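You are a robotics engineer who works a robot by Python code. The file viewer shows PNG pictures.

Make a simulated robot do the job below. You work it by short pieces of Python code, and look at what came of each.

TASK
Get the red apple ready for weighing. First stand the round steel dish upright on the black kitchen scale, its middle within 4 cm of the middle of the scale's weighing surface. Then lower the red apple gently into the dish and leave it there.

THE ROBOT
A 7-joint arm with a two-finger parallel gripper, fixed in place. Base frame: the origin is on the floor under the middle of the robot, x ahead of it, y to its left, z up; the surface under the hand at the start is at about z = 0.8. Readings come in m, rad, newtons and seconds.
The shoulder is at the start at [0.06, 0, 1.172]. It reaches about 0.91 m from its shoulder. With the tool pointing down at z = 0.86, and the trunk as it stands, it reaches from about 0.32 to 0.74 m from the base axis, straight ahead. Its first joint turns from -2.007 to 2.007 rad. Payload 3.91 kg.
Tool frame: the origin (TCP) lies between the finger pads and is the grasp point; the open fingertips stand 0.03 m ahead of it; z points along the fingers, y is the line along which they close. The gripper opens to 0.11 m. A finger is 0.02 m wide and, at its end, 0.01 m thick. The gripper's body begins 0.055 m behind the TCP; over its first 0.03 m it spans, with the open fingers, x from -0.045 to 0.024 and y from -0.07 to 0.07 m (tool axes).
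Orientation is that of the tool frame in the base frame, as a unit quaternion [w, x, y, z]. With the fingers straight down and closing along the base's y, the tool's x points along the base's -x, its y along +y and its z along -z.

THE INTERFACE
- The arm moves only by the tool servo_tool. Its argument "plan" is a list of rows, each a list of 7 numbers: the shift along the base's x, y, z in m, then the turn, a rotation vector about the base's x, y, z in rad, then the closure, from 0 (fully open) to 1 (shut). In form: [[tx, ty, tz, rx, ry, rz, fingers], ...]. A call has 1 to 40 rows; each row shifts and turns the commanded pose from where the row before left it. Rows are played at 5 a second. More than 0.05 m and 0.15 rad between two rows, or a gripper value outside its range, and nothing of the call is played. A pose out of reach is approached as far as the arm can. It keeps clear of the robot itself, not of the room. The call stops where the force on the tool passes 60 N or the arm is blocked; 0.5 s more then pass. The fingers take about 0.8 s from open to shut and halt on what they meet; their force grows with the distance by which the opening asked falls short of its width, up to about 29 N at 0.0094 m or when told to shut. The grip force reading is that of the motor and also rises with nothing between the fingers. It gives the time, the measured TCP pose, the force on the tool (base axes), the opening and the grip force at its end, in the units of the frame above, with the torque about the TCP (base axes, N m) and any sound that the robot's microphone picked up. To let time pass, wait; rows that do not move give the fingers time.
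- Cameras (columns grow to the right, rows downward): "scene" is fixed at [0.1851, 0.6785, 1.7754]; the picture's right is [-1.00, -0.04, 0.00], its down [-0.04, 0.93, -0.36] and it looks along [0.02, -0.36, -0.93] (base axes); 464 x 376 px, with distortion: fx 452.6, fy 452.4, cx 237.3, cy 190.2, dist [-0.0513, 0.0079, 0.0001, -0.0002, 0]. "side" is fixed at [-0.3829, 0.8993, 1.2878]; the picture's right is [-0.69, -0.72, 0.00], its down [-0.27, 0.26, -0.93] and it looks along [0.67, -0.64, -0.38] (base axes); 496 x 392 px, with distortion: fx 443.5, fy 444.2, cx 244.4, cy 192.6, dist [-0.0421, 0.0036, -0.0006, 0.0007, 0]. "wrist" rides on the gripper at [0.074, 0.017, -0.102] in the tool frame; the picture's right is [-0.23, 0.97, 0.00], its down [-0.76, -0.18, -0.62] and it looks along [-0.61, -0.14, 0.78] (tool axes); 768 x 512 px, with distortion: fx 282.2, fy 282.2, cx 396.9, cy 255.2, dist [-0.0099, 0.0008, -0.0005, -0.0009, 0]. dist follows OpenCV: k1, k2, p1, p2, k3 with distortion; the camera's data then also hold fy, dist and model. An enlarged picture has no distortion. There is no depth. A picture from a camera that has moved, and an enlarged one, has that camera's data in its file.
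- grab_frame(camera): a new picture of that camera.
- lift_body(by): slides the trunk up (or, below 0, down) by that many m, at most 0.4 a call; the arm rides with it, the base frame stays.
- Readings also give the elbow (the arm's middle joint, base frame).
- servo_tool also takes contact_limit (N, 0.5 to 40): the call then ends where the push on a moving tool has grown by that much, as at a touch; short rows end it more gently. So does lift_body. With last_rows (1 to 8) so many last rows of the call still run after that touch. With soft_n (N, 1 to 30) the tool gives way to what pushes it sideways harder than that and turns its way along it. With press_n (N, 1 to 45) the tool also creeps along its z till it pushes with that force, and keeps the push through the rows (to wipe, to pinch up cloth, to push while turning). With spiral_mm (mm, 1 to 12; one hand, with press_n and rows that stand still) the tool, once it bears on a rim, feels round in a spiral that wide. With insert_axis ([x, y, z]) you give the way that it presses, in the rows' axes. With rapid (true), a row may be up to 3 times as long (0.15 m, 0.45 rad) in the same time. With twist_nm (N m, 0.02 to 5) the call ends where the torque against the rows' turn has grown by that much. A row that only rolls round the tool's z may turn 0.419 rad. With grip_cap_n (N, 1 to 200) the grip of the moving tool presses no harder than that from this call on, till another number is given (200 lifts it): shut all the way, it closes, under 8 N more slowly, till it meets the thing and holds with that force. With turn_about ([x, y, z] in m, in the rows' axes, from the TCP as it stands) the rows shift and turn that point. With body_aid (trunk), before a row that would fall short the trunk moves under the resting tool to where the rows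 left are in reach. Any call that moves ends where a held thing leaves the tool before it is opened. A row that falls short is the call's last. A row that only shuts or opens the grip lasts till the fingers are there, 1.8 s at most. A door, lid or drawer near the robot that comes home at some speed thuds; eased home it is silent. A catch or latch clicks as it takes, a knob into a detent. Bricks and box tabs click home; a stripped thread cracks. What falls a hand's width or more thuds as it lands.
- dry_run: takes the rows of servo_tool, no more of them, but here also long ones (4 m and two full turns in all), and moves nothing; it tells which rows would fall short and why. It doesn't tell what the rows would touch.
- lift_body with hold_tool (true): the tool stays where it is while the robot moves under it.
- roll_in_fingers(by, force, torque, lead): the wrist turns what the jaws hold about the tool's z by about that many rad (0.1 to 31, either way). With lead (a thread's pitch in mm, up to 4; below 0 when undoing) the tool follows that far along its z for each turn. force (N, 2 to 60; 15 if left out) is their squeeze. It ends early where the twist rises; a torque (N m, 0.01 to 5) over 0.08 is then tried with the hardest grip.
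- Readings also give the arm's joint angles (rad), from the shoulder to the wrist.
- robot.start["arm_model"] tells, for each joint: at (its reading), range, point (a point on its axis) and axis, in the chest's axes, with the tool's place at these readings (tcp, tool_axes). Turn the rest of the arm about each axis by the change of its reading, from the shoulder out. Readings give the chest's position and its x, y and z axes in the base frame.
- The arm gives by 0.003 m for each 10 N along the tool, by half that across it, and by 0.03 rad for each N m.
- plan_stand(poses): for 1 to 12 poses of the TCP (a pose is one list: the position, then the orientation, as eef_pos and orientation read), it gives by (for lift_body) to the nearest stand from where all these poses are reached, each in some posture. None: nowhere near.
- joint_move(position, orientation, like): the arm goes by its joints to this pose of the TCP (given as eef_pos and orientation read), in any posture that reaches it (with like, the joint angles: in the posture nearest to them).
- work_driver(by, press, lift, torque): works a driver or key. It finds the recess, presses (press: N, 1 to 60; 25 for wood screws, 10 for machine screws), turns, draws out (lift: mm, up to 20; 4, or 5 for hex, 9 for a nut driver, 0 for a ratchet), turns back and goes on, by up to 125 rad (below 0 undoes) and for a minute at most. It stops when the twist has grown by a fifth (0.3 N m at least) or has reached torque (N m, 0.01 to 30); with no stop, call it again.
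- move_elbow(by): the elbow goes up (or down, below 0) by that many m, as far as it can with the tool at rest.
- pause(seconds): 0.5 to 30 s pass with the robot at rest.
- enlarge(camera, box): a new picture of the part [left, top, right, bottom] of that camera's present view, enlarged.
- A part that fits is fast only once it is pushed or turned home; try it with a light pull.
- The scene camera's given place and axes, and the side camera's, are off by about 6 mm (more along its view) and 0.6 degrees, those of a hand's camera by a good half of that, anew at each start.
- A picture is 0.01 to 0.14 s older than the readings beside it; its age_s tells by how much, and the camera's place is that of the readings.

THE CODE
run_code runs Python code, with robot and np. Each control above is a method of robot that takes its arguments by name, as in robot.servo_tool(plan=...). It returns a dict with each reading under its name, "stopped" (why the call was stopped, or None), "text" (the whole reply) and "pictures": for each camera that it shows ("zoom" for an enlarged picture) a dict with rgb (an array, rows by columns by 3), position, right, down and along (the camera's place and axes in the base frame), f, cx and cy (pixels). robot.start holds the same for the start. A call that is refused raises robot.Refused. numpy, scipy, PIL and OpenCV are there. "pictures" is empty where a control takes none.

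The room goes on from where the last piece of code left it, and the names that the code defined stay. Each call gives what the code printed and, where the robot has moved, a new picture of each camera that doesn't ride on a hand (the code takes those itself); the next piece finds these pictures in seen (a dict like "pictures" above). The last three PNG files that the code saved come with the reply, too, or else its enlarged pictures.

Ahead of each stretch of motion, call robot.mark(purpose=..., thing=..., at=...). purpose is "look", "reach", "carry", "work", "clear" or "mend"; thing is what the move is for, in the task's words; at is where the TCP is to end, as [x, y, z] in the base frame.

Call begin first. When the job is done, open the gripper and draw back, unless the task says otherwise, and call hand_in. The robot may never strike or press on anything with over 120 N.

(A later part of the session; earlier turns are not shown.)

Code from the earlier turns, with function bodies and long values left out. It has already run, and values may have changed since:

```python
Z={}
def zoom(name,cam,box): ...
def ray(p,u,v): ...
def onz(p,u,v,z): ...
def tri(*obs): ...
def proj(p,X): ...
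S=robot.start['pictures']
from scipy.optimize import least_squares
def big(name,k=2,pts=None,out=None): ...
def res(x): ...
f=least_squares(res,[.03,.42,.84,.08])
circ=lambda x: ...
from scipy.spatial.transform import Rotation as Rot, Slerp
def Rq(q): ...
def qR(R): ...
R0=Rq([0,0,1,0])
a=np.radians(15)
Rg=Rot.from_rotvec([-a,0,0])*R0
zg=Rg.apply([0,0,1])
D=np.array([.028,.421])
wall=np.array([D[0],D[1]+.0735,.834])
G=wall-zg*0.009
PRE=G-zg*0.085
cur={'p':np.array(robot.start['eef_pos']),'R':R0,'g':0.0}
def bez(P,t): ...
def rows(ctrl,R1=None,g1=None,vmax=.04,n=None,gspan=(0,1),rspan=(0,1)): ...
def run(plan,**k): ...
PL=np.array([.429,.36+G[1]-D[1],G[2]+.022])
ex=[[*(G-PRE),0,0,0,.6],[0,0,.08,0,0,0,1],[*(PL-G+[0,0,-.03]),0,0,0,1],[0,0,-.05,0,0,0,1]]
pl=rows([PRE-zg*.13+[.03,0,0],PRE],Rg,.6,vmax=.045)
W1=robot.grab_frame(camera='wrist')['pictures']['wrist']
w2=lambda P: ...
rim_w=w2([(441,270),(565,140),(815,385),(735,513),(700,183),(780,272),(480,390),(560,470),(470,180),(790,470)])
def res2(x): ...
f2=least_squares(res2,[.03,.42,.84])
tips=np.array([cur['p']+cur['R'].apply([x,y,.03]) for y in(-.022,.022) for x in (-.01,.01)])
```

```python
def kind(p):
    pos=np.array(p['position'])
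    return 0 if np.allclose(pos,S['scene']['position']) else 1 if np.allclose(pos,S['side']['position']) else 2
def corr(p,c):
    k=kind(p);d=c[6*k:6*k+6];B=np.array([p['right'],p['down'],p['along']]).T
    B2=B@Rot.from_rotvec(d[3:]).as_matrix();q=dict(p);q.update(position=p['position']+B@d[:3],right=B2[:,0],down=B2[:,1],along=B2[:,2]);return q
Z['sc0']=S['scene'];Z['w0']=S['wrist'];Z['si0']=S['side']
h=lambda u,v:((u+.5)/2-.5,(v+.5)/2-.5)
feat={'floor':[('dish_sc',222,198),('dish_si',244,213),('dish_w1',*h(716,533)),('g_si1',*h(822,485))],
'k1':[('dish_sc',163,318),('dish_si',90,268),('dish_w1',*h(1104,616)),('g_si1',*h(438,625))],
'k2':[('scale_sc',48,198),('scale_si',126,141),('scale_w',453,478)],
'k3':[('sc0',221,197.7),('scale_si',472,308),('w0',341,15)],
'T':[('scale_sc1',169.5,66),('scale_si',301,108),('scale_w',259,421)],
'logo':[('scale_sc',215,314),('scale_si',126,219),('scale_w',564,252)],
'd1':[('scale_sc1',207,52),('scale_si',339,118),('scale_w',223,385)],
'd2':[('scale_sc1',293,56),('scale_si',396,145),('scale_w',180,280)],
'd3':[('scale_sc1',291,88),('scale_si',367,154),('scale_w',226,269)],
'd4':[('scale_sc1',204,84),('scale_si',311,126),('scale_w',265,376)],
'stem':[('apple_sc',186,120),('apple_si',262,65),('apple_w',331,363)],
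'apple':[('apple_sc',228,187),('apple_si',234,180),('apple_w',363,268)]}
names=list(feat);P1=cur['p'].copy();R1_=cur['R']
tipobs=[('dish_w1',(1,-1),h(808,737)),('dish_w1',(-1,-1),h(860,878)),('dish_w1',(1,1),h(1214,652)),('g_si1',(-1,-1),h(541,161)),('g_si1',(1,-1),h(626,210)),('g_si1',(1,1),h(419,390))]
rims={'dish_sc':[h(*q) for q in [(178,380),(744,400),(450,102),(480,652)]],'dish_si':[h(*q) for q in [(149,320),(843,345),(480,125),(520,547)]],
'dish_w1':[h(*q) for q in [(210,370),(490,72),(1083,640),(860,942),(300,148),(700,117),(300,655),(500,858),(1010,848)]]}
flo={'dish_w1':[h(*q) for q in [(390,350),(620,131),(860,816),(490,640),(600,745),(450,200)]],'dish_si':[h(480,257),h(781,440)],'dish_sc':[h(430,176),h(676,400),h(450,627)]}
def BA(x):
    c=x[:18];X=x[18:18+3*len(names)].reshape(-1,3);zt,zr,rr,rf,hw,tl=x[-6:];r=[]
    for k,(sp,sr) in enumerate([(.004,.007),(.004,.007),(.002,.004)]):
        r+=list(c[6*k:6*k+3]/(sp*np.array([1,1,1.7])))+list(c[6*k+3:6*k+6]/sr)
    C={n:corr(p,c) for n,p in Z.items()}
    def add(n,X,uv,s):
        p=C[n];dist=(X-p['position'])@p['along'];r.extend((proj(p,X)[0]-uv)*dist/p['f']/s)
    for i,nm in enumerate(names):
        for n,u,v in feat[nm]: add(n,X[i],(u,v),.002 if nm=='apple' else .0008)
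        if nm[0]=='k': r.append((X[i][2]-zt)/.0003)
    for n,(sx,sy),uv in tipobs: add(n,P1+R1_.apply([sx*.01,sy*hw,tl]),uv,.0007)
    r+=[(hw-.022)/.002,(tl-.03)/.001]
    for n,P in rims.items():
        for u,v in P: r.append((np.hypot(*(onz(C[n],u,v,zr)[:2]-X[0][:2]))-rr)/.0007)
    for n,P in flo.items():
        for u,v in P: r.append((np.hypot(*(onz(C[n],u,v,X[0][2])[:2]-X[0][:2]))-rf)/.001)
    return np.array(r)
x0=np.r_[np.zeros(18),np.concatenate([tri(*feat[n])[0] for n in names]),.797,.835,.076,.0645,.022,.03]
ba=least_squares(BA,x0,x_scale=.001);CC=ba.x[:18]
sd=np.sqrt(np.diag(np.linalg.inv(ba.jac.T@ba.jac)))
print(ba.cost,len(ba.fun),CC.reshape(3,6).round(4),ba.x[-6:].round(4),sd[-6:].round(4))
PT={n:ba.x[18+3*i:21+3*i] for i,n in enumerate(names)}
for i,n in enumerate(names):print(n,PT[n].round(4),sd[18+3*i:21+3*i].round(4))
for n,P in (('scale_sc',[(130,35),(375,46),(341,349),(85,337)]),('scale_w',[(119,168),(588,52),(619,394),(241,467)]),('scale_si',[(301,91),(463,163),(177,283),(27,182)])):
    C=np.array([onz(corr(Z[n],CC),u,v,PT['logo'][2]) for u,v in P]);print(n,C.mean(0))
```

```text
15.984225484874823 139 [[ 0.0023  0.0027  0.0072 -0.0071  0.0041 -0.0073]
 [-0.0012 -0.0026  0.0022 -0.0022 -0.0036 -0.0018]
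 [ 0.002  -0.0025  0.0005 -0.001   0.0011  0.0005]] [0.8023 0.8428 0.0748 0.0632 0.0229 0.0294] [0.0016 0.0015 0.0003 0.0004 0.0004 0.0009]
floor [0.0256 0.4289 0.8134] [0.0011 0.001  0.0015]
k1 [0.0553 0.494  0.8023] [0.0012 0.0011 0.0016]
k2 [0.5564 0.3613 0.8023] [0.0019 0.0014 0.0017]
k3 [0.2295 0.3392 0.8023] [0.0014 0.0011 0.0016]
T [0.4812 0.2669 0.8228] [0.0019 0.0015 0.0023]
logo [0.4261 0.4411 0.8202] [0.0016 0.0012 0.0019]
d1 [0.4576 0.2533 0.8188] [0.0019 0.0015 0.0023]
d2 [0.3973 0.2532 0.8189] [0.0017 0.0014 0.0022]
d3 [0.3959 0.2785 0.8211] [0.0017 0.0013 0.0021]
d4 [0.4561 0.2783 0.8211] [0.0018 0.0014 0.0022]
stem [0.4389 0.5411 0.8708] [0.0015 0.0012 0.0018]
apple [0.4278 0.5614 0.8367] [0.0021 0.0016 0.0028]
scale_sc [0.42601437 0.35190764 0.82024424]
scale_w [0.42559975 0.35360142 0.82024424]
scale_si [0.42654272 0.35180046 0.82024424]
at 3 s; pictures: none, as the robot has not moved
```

```python
D=PT['floor'][:2].copy()
G=np.array([D[0],D[1]+.0722,.8425])-zg*.008
robot.mark(purpose='reach',thing='round steel dish',at=[float(x) for x in G])
pl=rows([G],Rg,.72,vmax=.02)
r=run(pl)
if not r['stopped'] and np.linalg.norm(r['wrist_force'])<3:
    r=run([[0,0,0,0,0,0,.86],[0,0,0,0,0,0,1],[0,0,0,0,0,0,1]])
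zoom('dish_w2','wrist',[60,0,520,350]); zoom('g_si2','side',[215,255,340,360])
```

```text
clock: 4.9
eef_pos: [0.0267, 0.5031, 0.8498]
orientation: [0.002, -0.003, 0.991, -0.133]
wrist_force: [-0.4, 0.3, 0.8]
torque: [-0.02, -0.01, 0.01]
gripper_width: 0.0312
grip_force: 0.1
joint angles: [-1.686, 1.143, -0.084, 1.477, 0.126, 0.792, 1.538]
elbow: [0.0176, 0.3659, 1.2972]
joints allow a turn about the tool's z of: [1.047, -5.411]
trunk travel left (down, up): [-0.757, 0.233]
chest position: [0.0002, 0.0005, 1.1712]
chest axes: [[1.0, 0.0, -0.0002], [0.0, 1.0, -0.0002], [0.0002, 0.0002, 1.0]]
clock: 6.1
eef_pos: [0.0266, 0.5036, 0.849]
orientation: [0.002, -0.003, 0.991, -0.133]
wrist_force: [0.2, 0.5, 0.0]
mean force: [0.13, 0.03, -0.18]
torque: [-0.01, 0.0, -0.02]
gripper_width: 0.0
grip_force: 22.5
joint angles: [-1.686, 1.145, -0.082, 1.473, 0.126, 0.794, 1.538]
elbow: [0.0176, 0.3659, 1.2972]
joints allow a turn about the tool's z of: [1.047, -5.411]
trunk travel left (down, up): [-0.757, 0.233]
chest position: [0.0001, 0.0005, 1.1712]
chest axes: [[1.0, 0.0, -0.0001], [0.0, 1.0, -0.0002], [0.0001, 0.0002, 1.0]]
dish_w2 (512, 768, 3) {'position': array([-0.0483,  0.545 ,  0.9423]), 'right': array([ 0.2232,  0.9405, -0.2559]), 'down': array([ 0.7592, -0.0031,  0.6508]), 'along': array([ 0.6114, -0.3396, -0.7148]), 'f': 407.0, 'cx': 540.5, 'cy': 373.2, 'age_s': 0.033}
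g_si2 (388, 496, 3) {'position': array([-0.3829,  0.8993,  1.2878]), 'right': array([-0.6893, -0.7245,  0.    ]), 'down': array([-0.2718,  0.2586, -0.9269]), 'along': array([ 0.6715, -0.639 , -0.3752]), 'f': 1620.8, 'cx': 126.0, 'cy': -228.0, 'age_s': 0.047}
at 6 s; pictures: scene, side, dish_w2.png, g_si2.png
```

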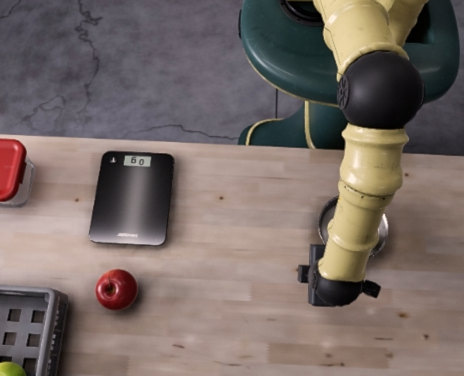

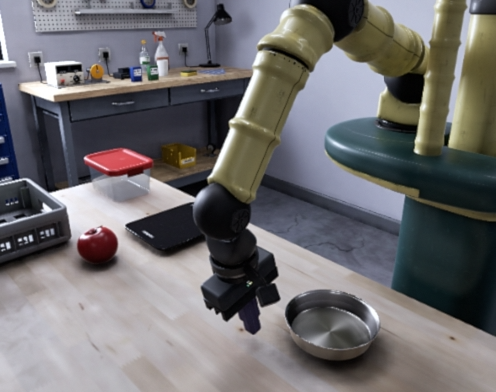

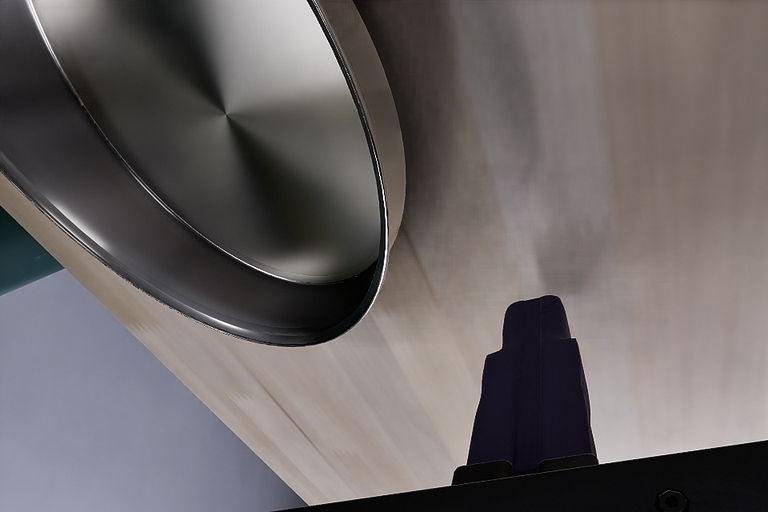

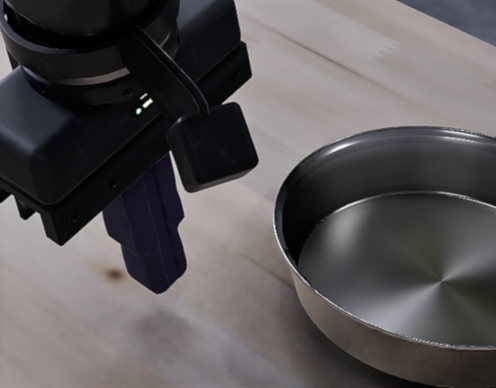

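```python
zoom('dish_si3','side',[272,275,392,375]); zoom('dish_sc3','scene',[300,180,405,275])
W=robot.grab_frame(camera='wrist')['pictures']['wrist'];Z['w3']=W;big('w3',2)
for n,u,v in [('dish_w2',227,115),('g_si2',441,282)]:
    print(n,onz(corr(Z[n],CC),u,v,.8134))
print(tri((corr(Z['dish_w2'],CC),227,115),(corr(Z['g_si2'],CC),441,282)))
print({k:v for k,v in r.items() if k not in('pictures','text')})
```

```text
dish_si3 (388, 496, 3) {'position': array([-0.3829,  0.8993,  1.2878]), 'right': array([-0.6893, -0.7245,  0.    ]), 'down': array([-0.2718,  0.2586, -0.9269]), 'along': array([ 0.6715, -0.639 , -0.3752]), 'f': 1686.6, 'cx': -88.4, 'cy': -313.4, 'age_s': 0.047}
dish_sc3 (380, 464, 3) {'position': array([0.1851, 0.6785, 1.7754]), 'right': array([-0.999, -0.044,  0.   ]), 'down': array([-0.0412,  0.9336, -0.3559]), 'along': array([ 0.0157, -0.3556, -0.9345]), 'f': 1796.0, 'cx': -228.4, 'cy': 40.6, 'age_s': 0.035}
dish_w2 [-0.054912    0.40263309  0.8134    ]
g_si2 [-0.056978    0.40272526  0.8134    ]
(array([-0.055 ,  0.3997,  0.8106]), [0.0001, 0.0001])
{'stopped': None, 'clock': 6.1, 'eef_pos': [0.0266, 0.5036, 0.849], 'orientation': [0.002, -0.003, 0.991, -0.133], 'wrist_force': [0.2, 0.5, 0.0], 'mean force': [0.13, 0.03, -0.18], 'torque': [-0.01, 0.0, -0.02], 'gripper_width': 0.0, 'grip_force': 22.5, 'joint angles': [-1.686, 1.145, -0.082, 1.473, 0.126, 0.794, 1.538], 'elbow': [0.0176, 0.3659, 1.2972], "joints allow a turn about the tool's z of": [1.047, -5.411], 'trunk travel left (down, up)': [-0.757, 0.233], 'chest position': [0.0001, 0.0005, 1.1712], 'chest axes': [[1.0, 0.0, -0.0001], [0.0, 1.0, -0.0002], [0.0001, 0.0002, 1.0]]}
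at 6 s; pictures: dish_si3.png, dish_sc3.png, w3_b.png
```

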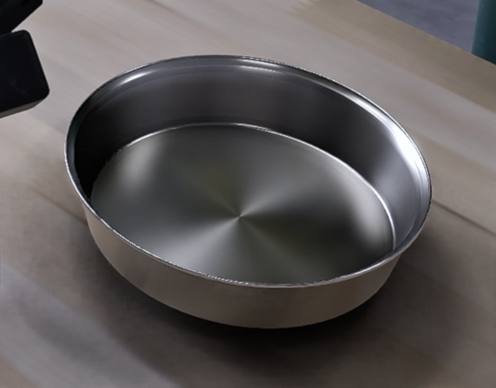

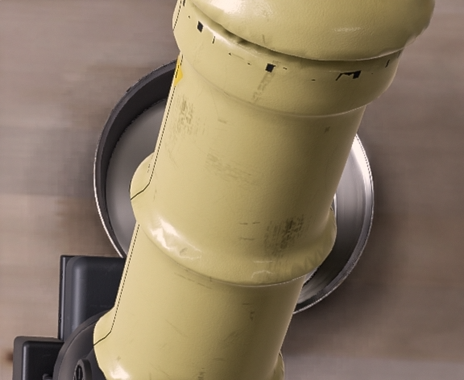

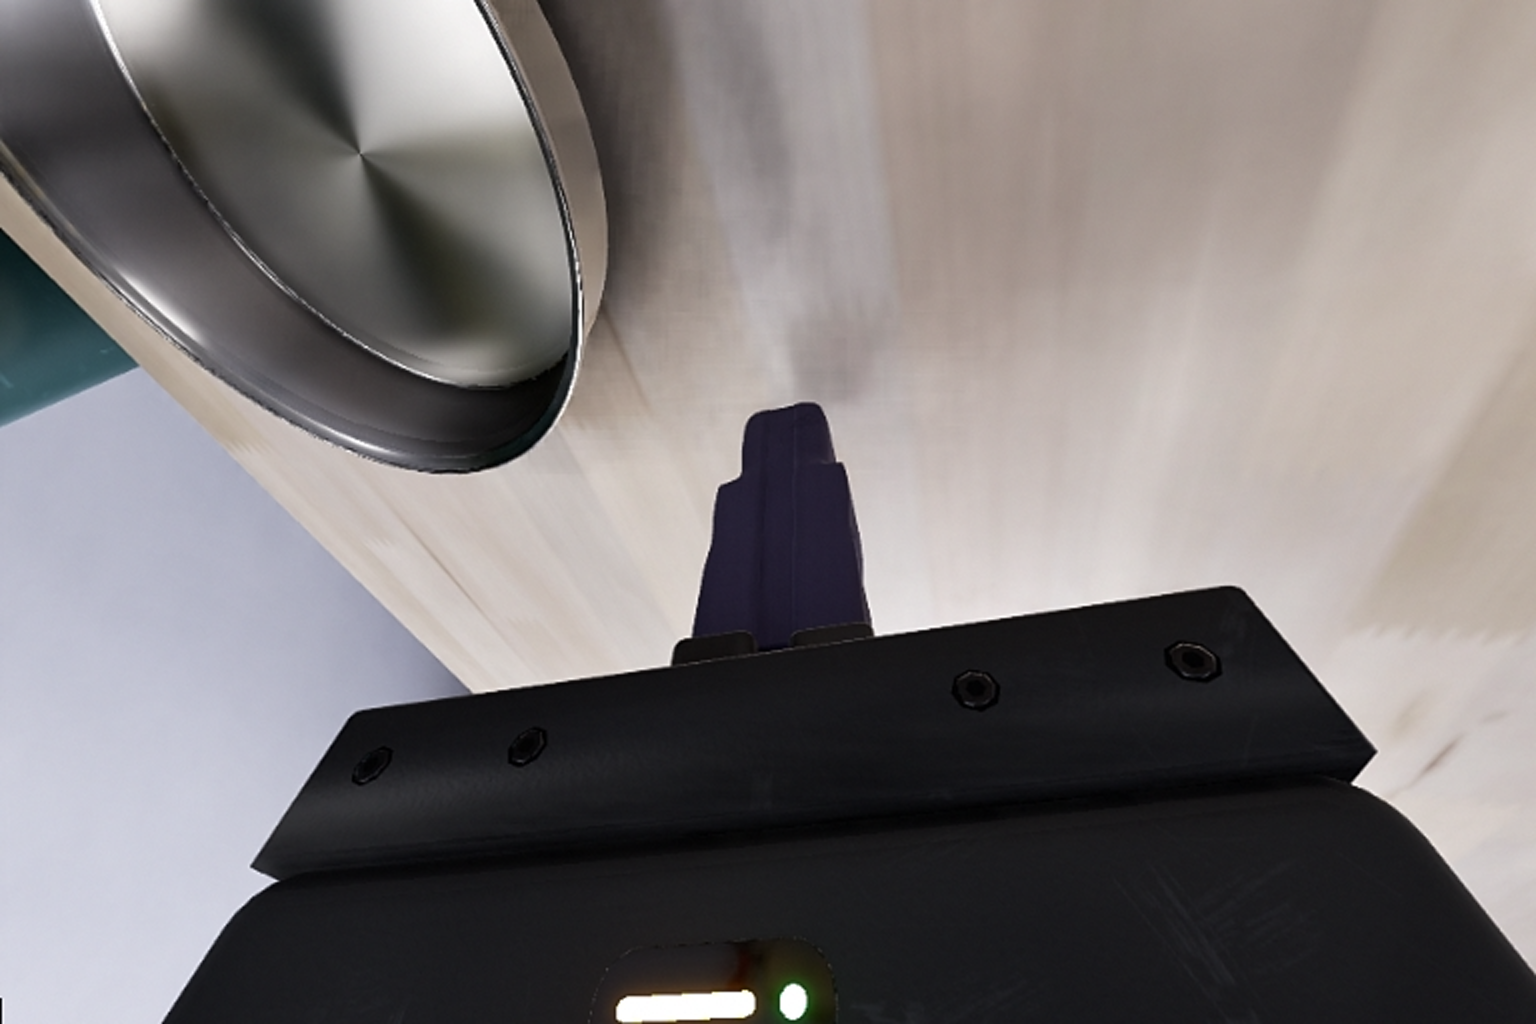

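```python
def fitrim(obs,x0,rr=.0748):
    def res(x):
        n=np.array([x[3],x[4],1]);n/=np.linalg.norm(n);r=[]
        for nm,P in obs.items():
            p=corr(Z[nm],CC)
            for u,v in P:
                o,d=ray(p,u,v);X=o+d*((x[:3]-o)@n)/(d@n);r.append(np.linalg.norm(X-x[:3])-rr)
        return r
    f=least_squares(res,[*x0,0,0]);print(f.x.round(4),np.round(f.fun,4));return f.x
x=fitrim({'dish_si3':[(65,150),(432,188),(225,55),(275,287)],'dish_sc3':[(93,185),(374,200),(165,65),(305,309)],'dish_w2':[(388,235),(290,347),(150,295),(362,110)]},[-.055,.401,.8425])
D=np.array([x[0],x[1]])
G=np.array([D[0],D[1]+.0722,.842])-zg*.008
PRE=G-zg*.045
pl=rows([cur['p']+[-.01,.01,.06],PRE-zg*.035,PRE],Rg,.6,vmax=.03)
print(G,len(pl),robot.dry_run(plan=pl+[[*map(float,G-PRE),0,0,0,.6]])['text'])
```

```text
[-0.0566  0.4027  0.8431 -0.0111 -0.0068] [-0.0006  0.0005 -0.0003  0.0002  0.0005  0.0003 -0.0005 -0.0003  0.0008
  0.0007  0.0001 -0.0005]
[-0.05660833  0.47692373  0.84972741] 7 every row is in reach
at 6 s; pictures: scene, side
```

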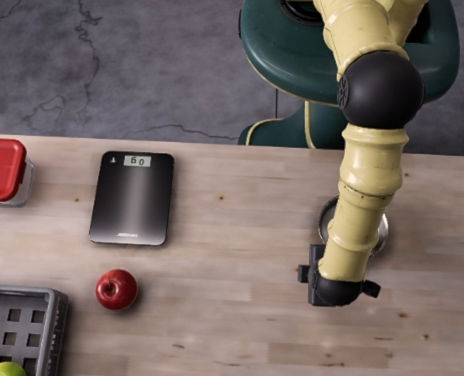

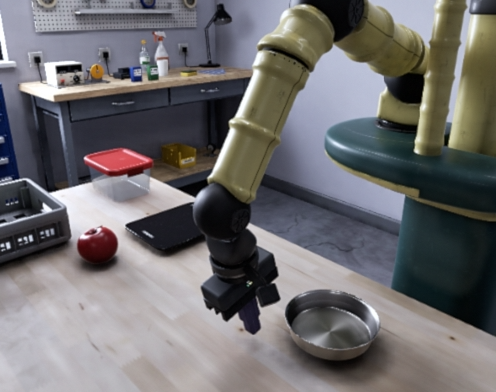

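```python
robot.mark(purpose='mend',thing='round steel dish',at=[float(x) for x in G])
pl=rows([cur['p']+[-.01,.01,.06],PRE-zg*.035,PRE],Rg,.6,vmax=.025)
r=run(pl)
def show(name,c,k=2):
    p=corr(Z[name],CC);big(name,k,np.r_[proj(p,circ([c[0],c[1],c[2],.0748])),proj(p,circ([c[0],c[1],c[2]-.0294,.0632]))])
Z['w4']=robot.grab_frame(camera='wrist')['pictures']['wrist'];show('w4',[*D,.8428])
zoom('s4','side',[260,265,395,380]);show('s4',[*D,.8428])
```

```text
clock: 8.3
eef_pos: [-0.059, 0.4875, 0.8955]
orientation: [0.001, 0.001, 0.991, -0.131]
wrist_force: [-0.9, -0.4, 0.9]
torque: [-0.02, 0.0, 0.0]
gripper_width: 0.0451
grip_force: 0.1
joint angles: [-1.796, 1.04, -0.01, 1.534, 0.084, 0.826, 1.726]
elbow: [-0.0213, 0.3446, 1.3353]
joints allow a turn about the tool's z of: [0.175, -5.585]
trunk travel left (down, up): [-0.757, 0.233]
chest position: [0.0001, 0.0004, 1.1713]
chest axes: [[1.0, 0.0, -0.0001], [0.0, 1.0, -0.0001], [0.0001, 0.0001, 1.0]]
s4 (388, 496, 3) {'position': array([-0.3829,  0.8993,  1.2878]), 'right': array([-0.6893, -0.7245,  0.    ]), 'down': array([-0.2718,  0.2586, -0.9269]), 'along': array([ 0.6715, -0.639 , -0.3752]), 'f': 1468.8, 'cx': -30.3, 'cy': -239.9, 'age_s': 0.038}
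at 8 s; pictures: scene, side, w4_b.png, s4.png, s4_b.png
```

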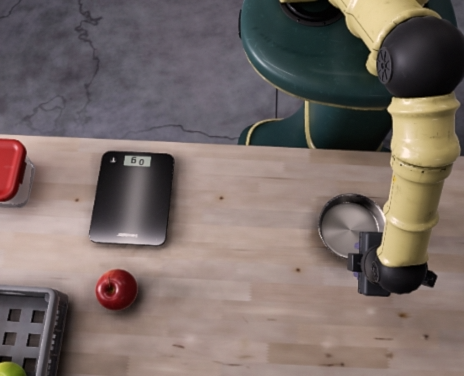

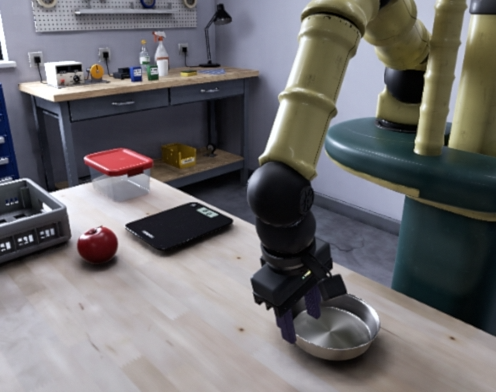

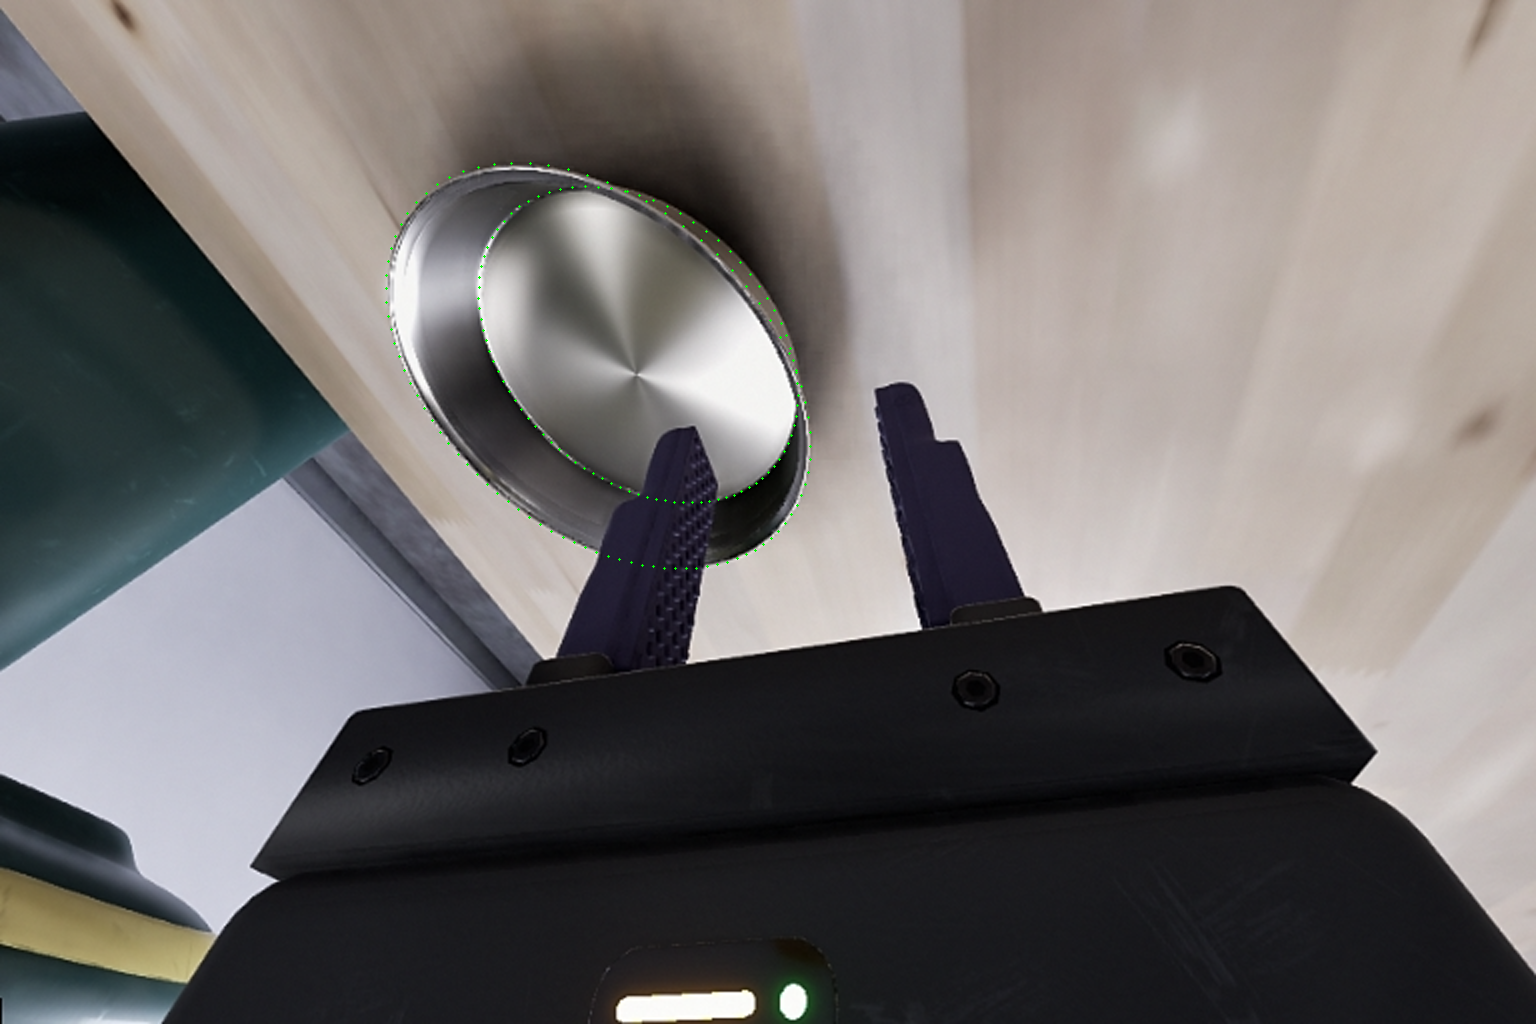

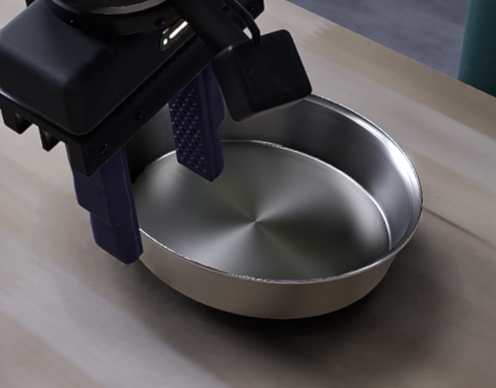

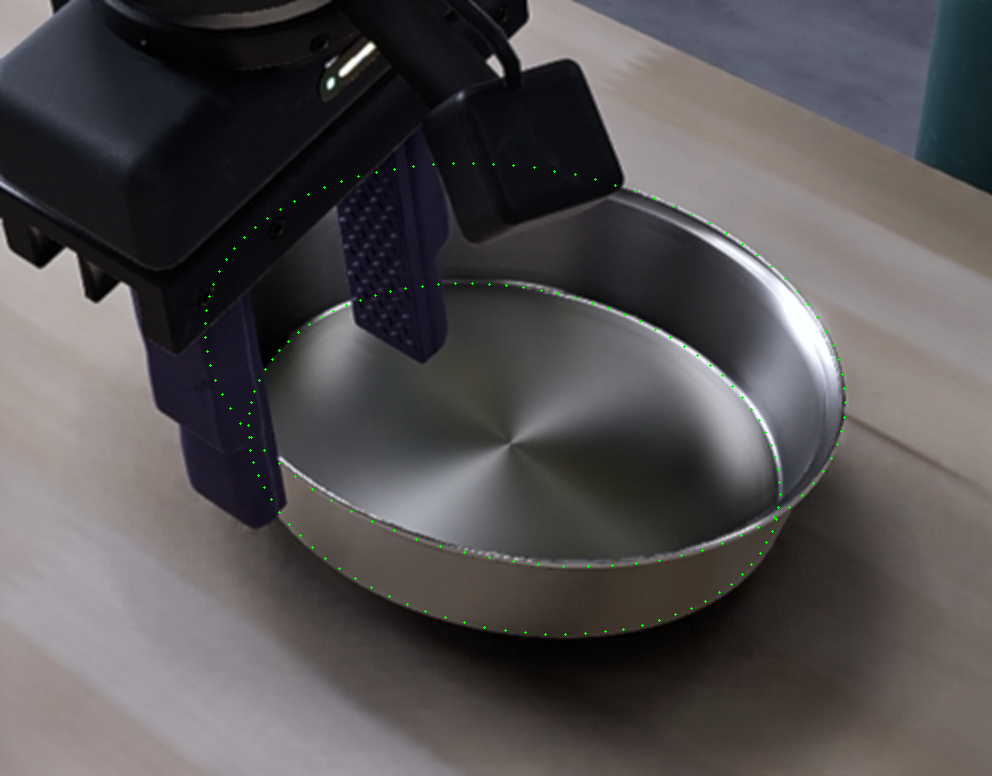

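```python
G=np.array([-.056,.4022+.0722,.8418])-zg*.008
robot.mark(purpose='reach',thing='round steel dish',at=[float(x) for x in G])
r=run(rows([G],Rg,.72,vmax=.014,gspan=(.4,1)))
Z['w5']=robot.grab_frame(camera='wrist')['pictures']['wrist'];show('w5',[*D,.8428])
zoom('s5','side',[260,265,395,380])
```

```text
clock: 10.2
eef_pos: [-0.0557, 0.4761, 0.8472]
orientation: [-0.001, 0.001, 0.992, -0.128]
wrist_force: [-0.3, 0.4, -0.4]
torque: [0.02, -0.04, -0.01]
gripper_width: 0.0297
grip_force: 0.0
joint angles: [-1.787, 1.121, -0.003, 1.552, 0.091, 0.721, 1.71]
elbow: [-0.0216, 0.3567, 1.3094]
joints allow a turn about the tool's z of: [0.175, -5.585]
trunk travel left (down, up): [-0.757, 0.233]
chest position: [-0.0, 0.0006, 1.1713]
chest axes: [[1.0, 0.0, 0.0], [0.0, 1.0, -0.0003], [0.0, 0.0003, 1.0]]
s5 (388, 496, 3) {'position': array([-0.3829,  0.8993,  1.2878]), 'right': array([-0.6893, -0.7245,  0.    ]), 'down': array([-0.2718,  0.2586, -0.9269]), 'along': array([ 0.6715, -0.639 , -0.3752]), 'f': 1468.8, 'cx': -30.3, 'cy': -239.9, 'age_s': 0.03}
at 10 s; pictures: scene, side, w5_b.png, s5.png
```

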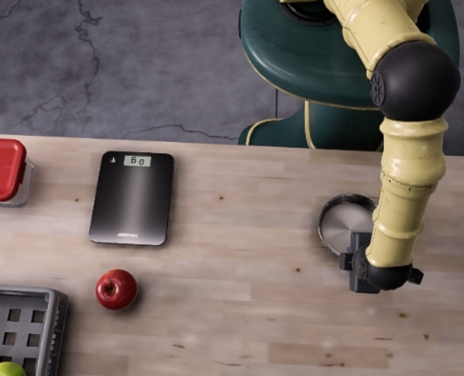

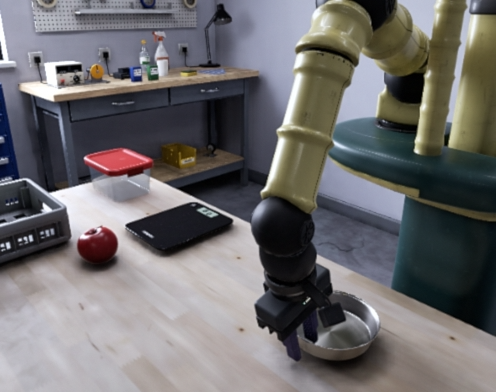

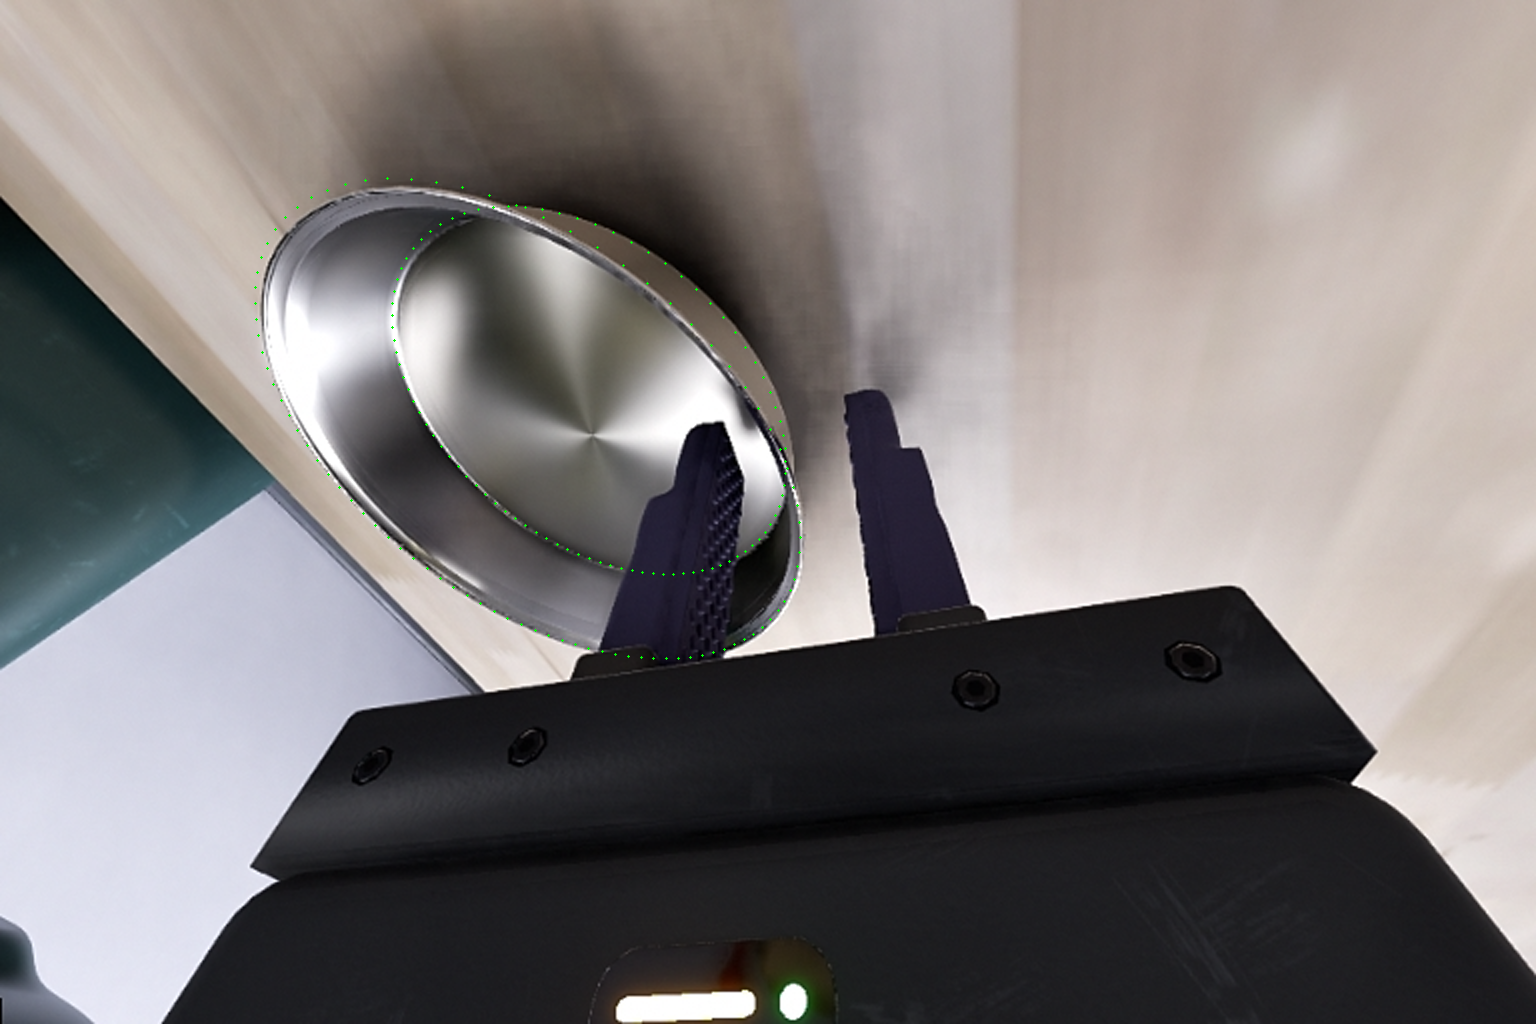

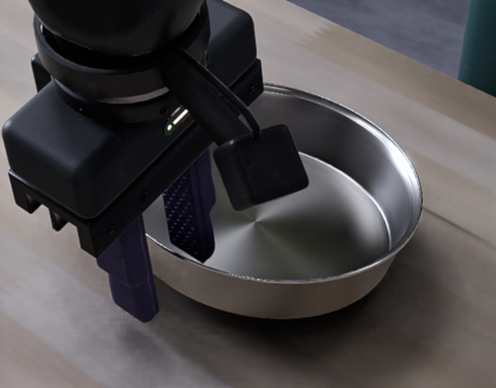

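```python
r=run([[0,0,0,0,0,0,1],[0,0,0,0,0,0,1]],grip_cap_n=7.5)
Z['w6']=robot.grab_frame(camera='wrist')['pictures']['wrist'];show('w6',[*D,.8428])
zoom('s6','side',[260,265,395,380]);show('s6',[*D,.8428])
```

```text
clock: 12.9
eef_pos: [-0.0549, 0.4761, 0.8479]
orientation: [-0.001, 0.004, 0.991, -0.131]
wrist_force: [-1.2, -1.6, 1.4]
mean force: [-0.88, -0.73, 0.85]
torque: [-0.29, -0.02, -0.16]
gripper_width: 0.0062
grip_force: 9.1
joint angles: [-1.787, 1.121, -0.005, 1.55, 0.094, 0.731, 1.714]
elbow: [-0.0189, 0.357, 1.3037]
joints allow a turn about the tool's z of: [0.175, -5.585]
trunk travel left (down, up): [-0.757, 0.233]
chest position: [-0.0, 0.0003, 1.1713]
chest axes: [[1.0, 0.0, 0.0001], [0.0, 1.0, 0.0], [-0.0001, 0.0, 1.0]]
s6 (388, 496, 3) {'position': array([-0.3829,  0.8993,  1.2878]), 'right': array([-0.6893, -0.7245,  0.    ]), 'down': array([-0.2718,  0.2586, -0.9269]), 'along': array([ 0.6715, -0.639 , -0.3752]), 'f': 1468.8, 'cx': -30.3, 'cy': -239.9, 'age_s': 0.052}
at 13 s; pictures: scene, side, w6_b.png, s6.png, s6_b.png
```

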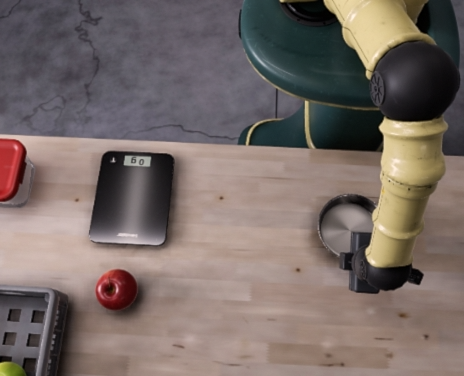

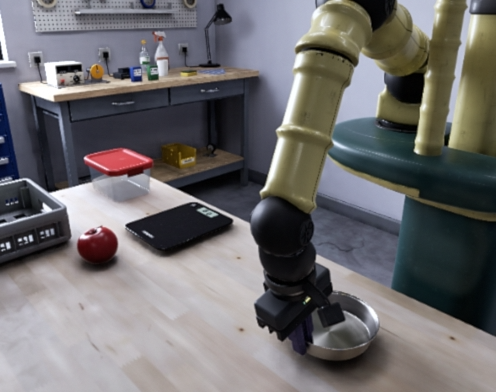

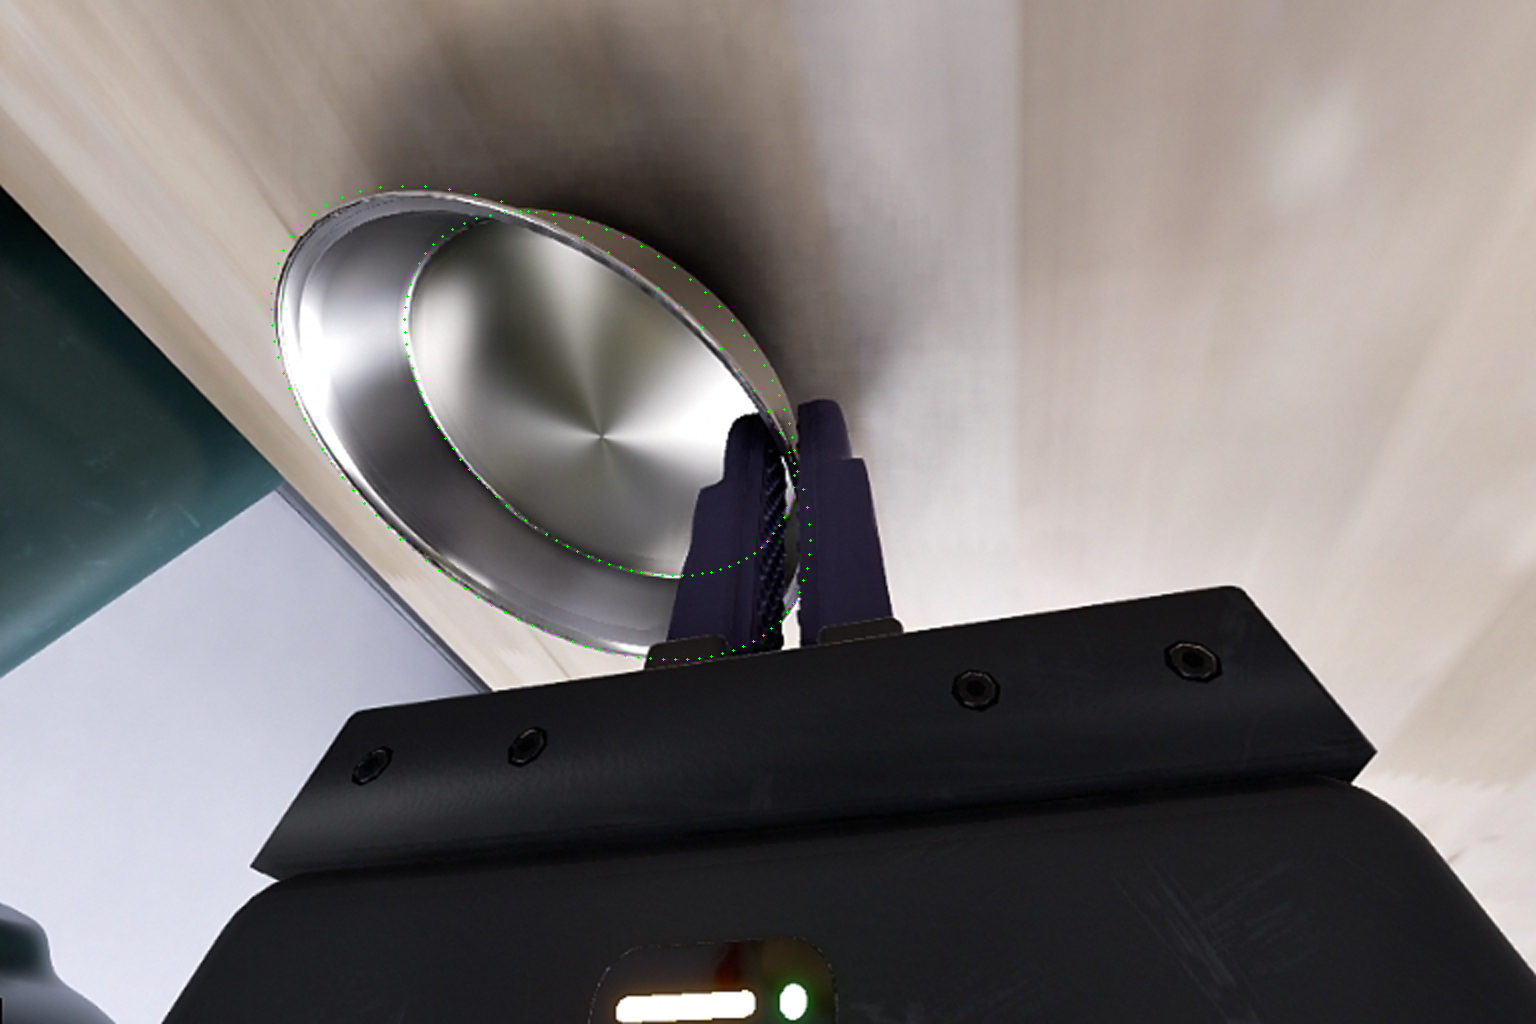

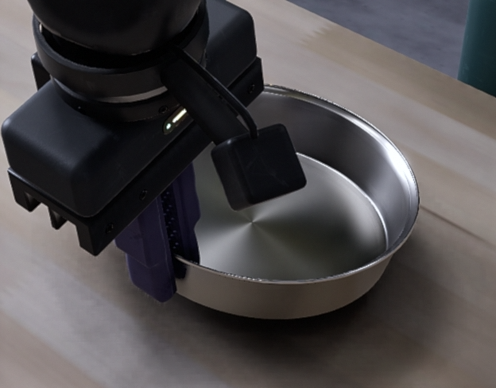

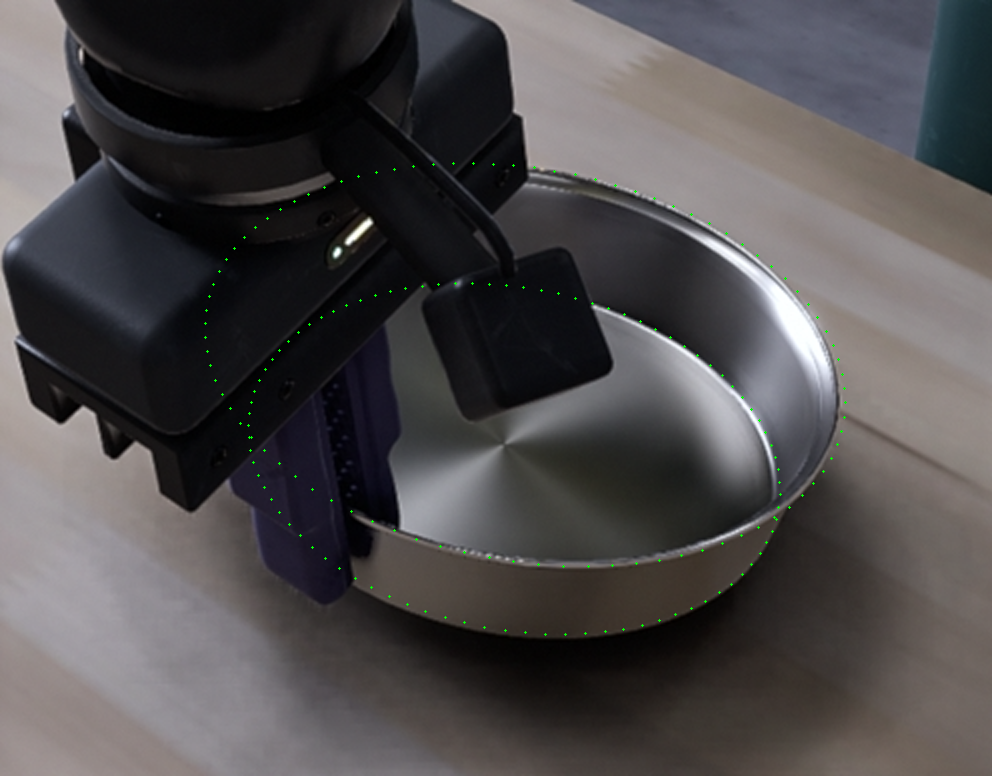

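```python
TGT=np.array([.426,.362])
PL=np.array([TGT[0],TGT[1]+.073,.866])
robot.mark(purpose='carry',thing='round steel dish',at=[float(x) for x in PL])
r=run([[0,0,0,0,0,0,1]]+rows([cur['p']+[0,0,.03],cur['p']+[.015,0,.05]],Rg,1,vmax=.016),grip_cap_n=24)
Z['w7']=robot.grab_frame(camera='wrist')['pictures']['wrist'];c=cur['p']+[0,-.073,-.0055];show('w7',c)
zoom('s7','side',[255,235,390,350]);show('s7',c)
```

```text
clock: 14.6
eef_pos: [-0.0394, 0.4763, 0.8994]
orientation: [-0.001, -0.005, 0.992, -0.125]
wrist_force: [0.7, -0.5, -3.1]
torque: [0.16, 0.03, -0.01]
gripper_width: 0.004
grip_force: 28.7
joint angles: [-1.766, 1.005, -0.012, 1.614, 0.08, 0.771, 1.684]
elbow: [-0.0111, 0.3422, 1.3473]
joints allow a turn about the tool's z of: [0.349, -5.585]
trunk travel left (down, up): [-0.757, 0.233]
chest position: [-0.0, 0.0006, 1.1713]
chest axes: [[1.0, 0.0, 0.0], [0.0, 1.0, -0.0003], [0.0, 0.0003, 1.0]]
s7 (388, 496, 3) {'position': array([-0.3829,  0.8993,  1.2878]), 'right': array([-0.6893, -0.7245,  0.    ]), 'down': array([-0.2718,  0.2586, -0.9269]), 'along': array([ 0.6715, -0.639 , -0.3752]), 'f': 1477.3, 'cx': -14.5, 'cy': -141.1, 'age_s': 0.028}
at 15 s; pictures: scene, side, w7_b.png, s7.png, s7_b.png
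```

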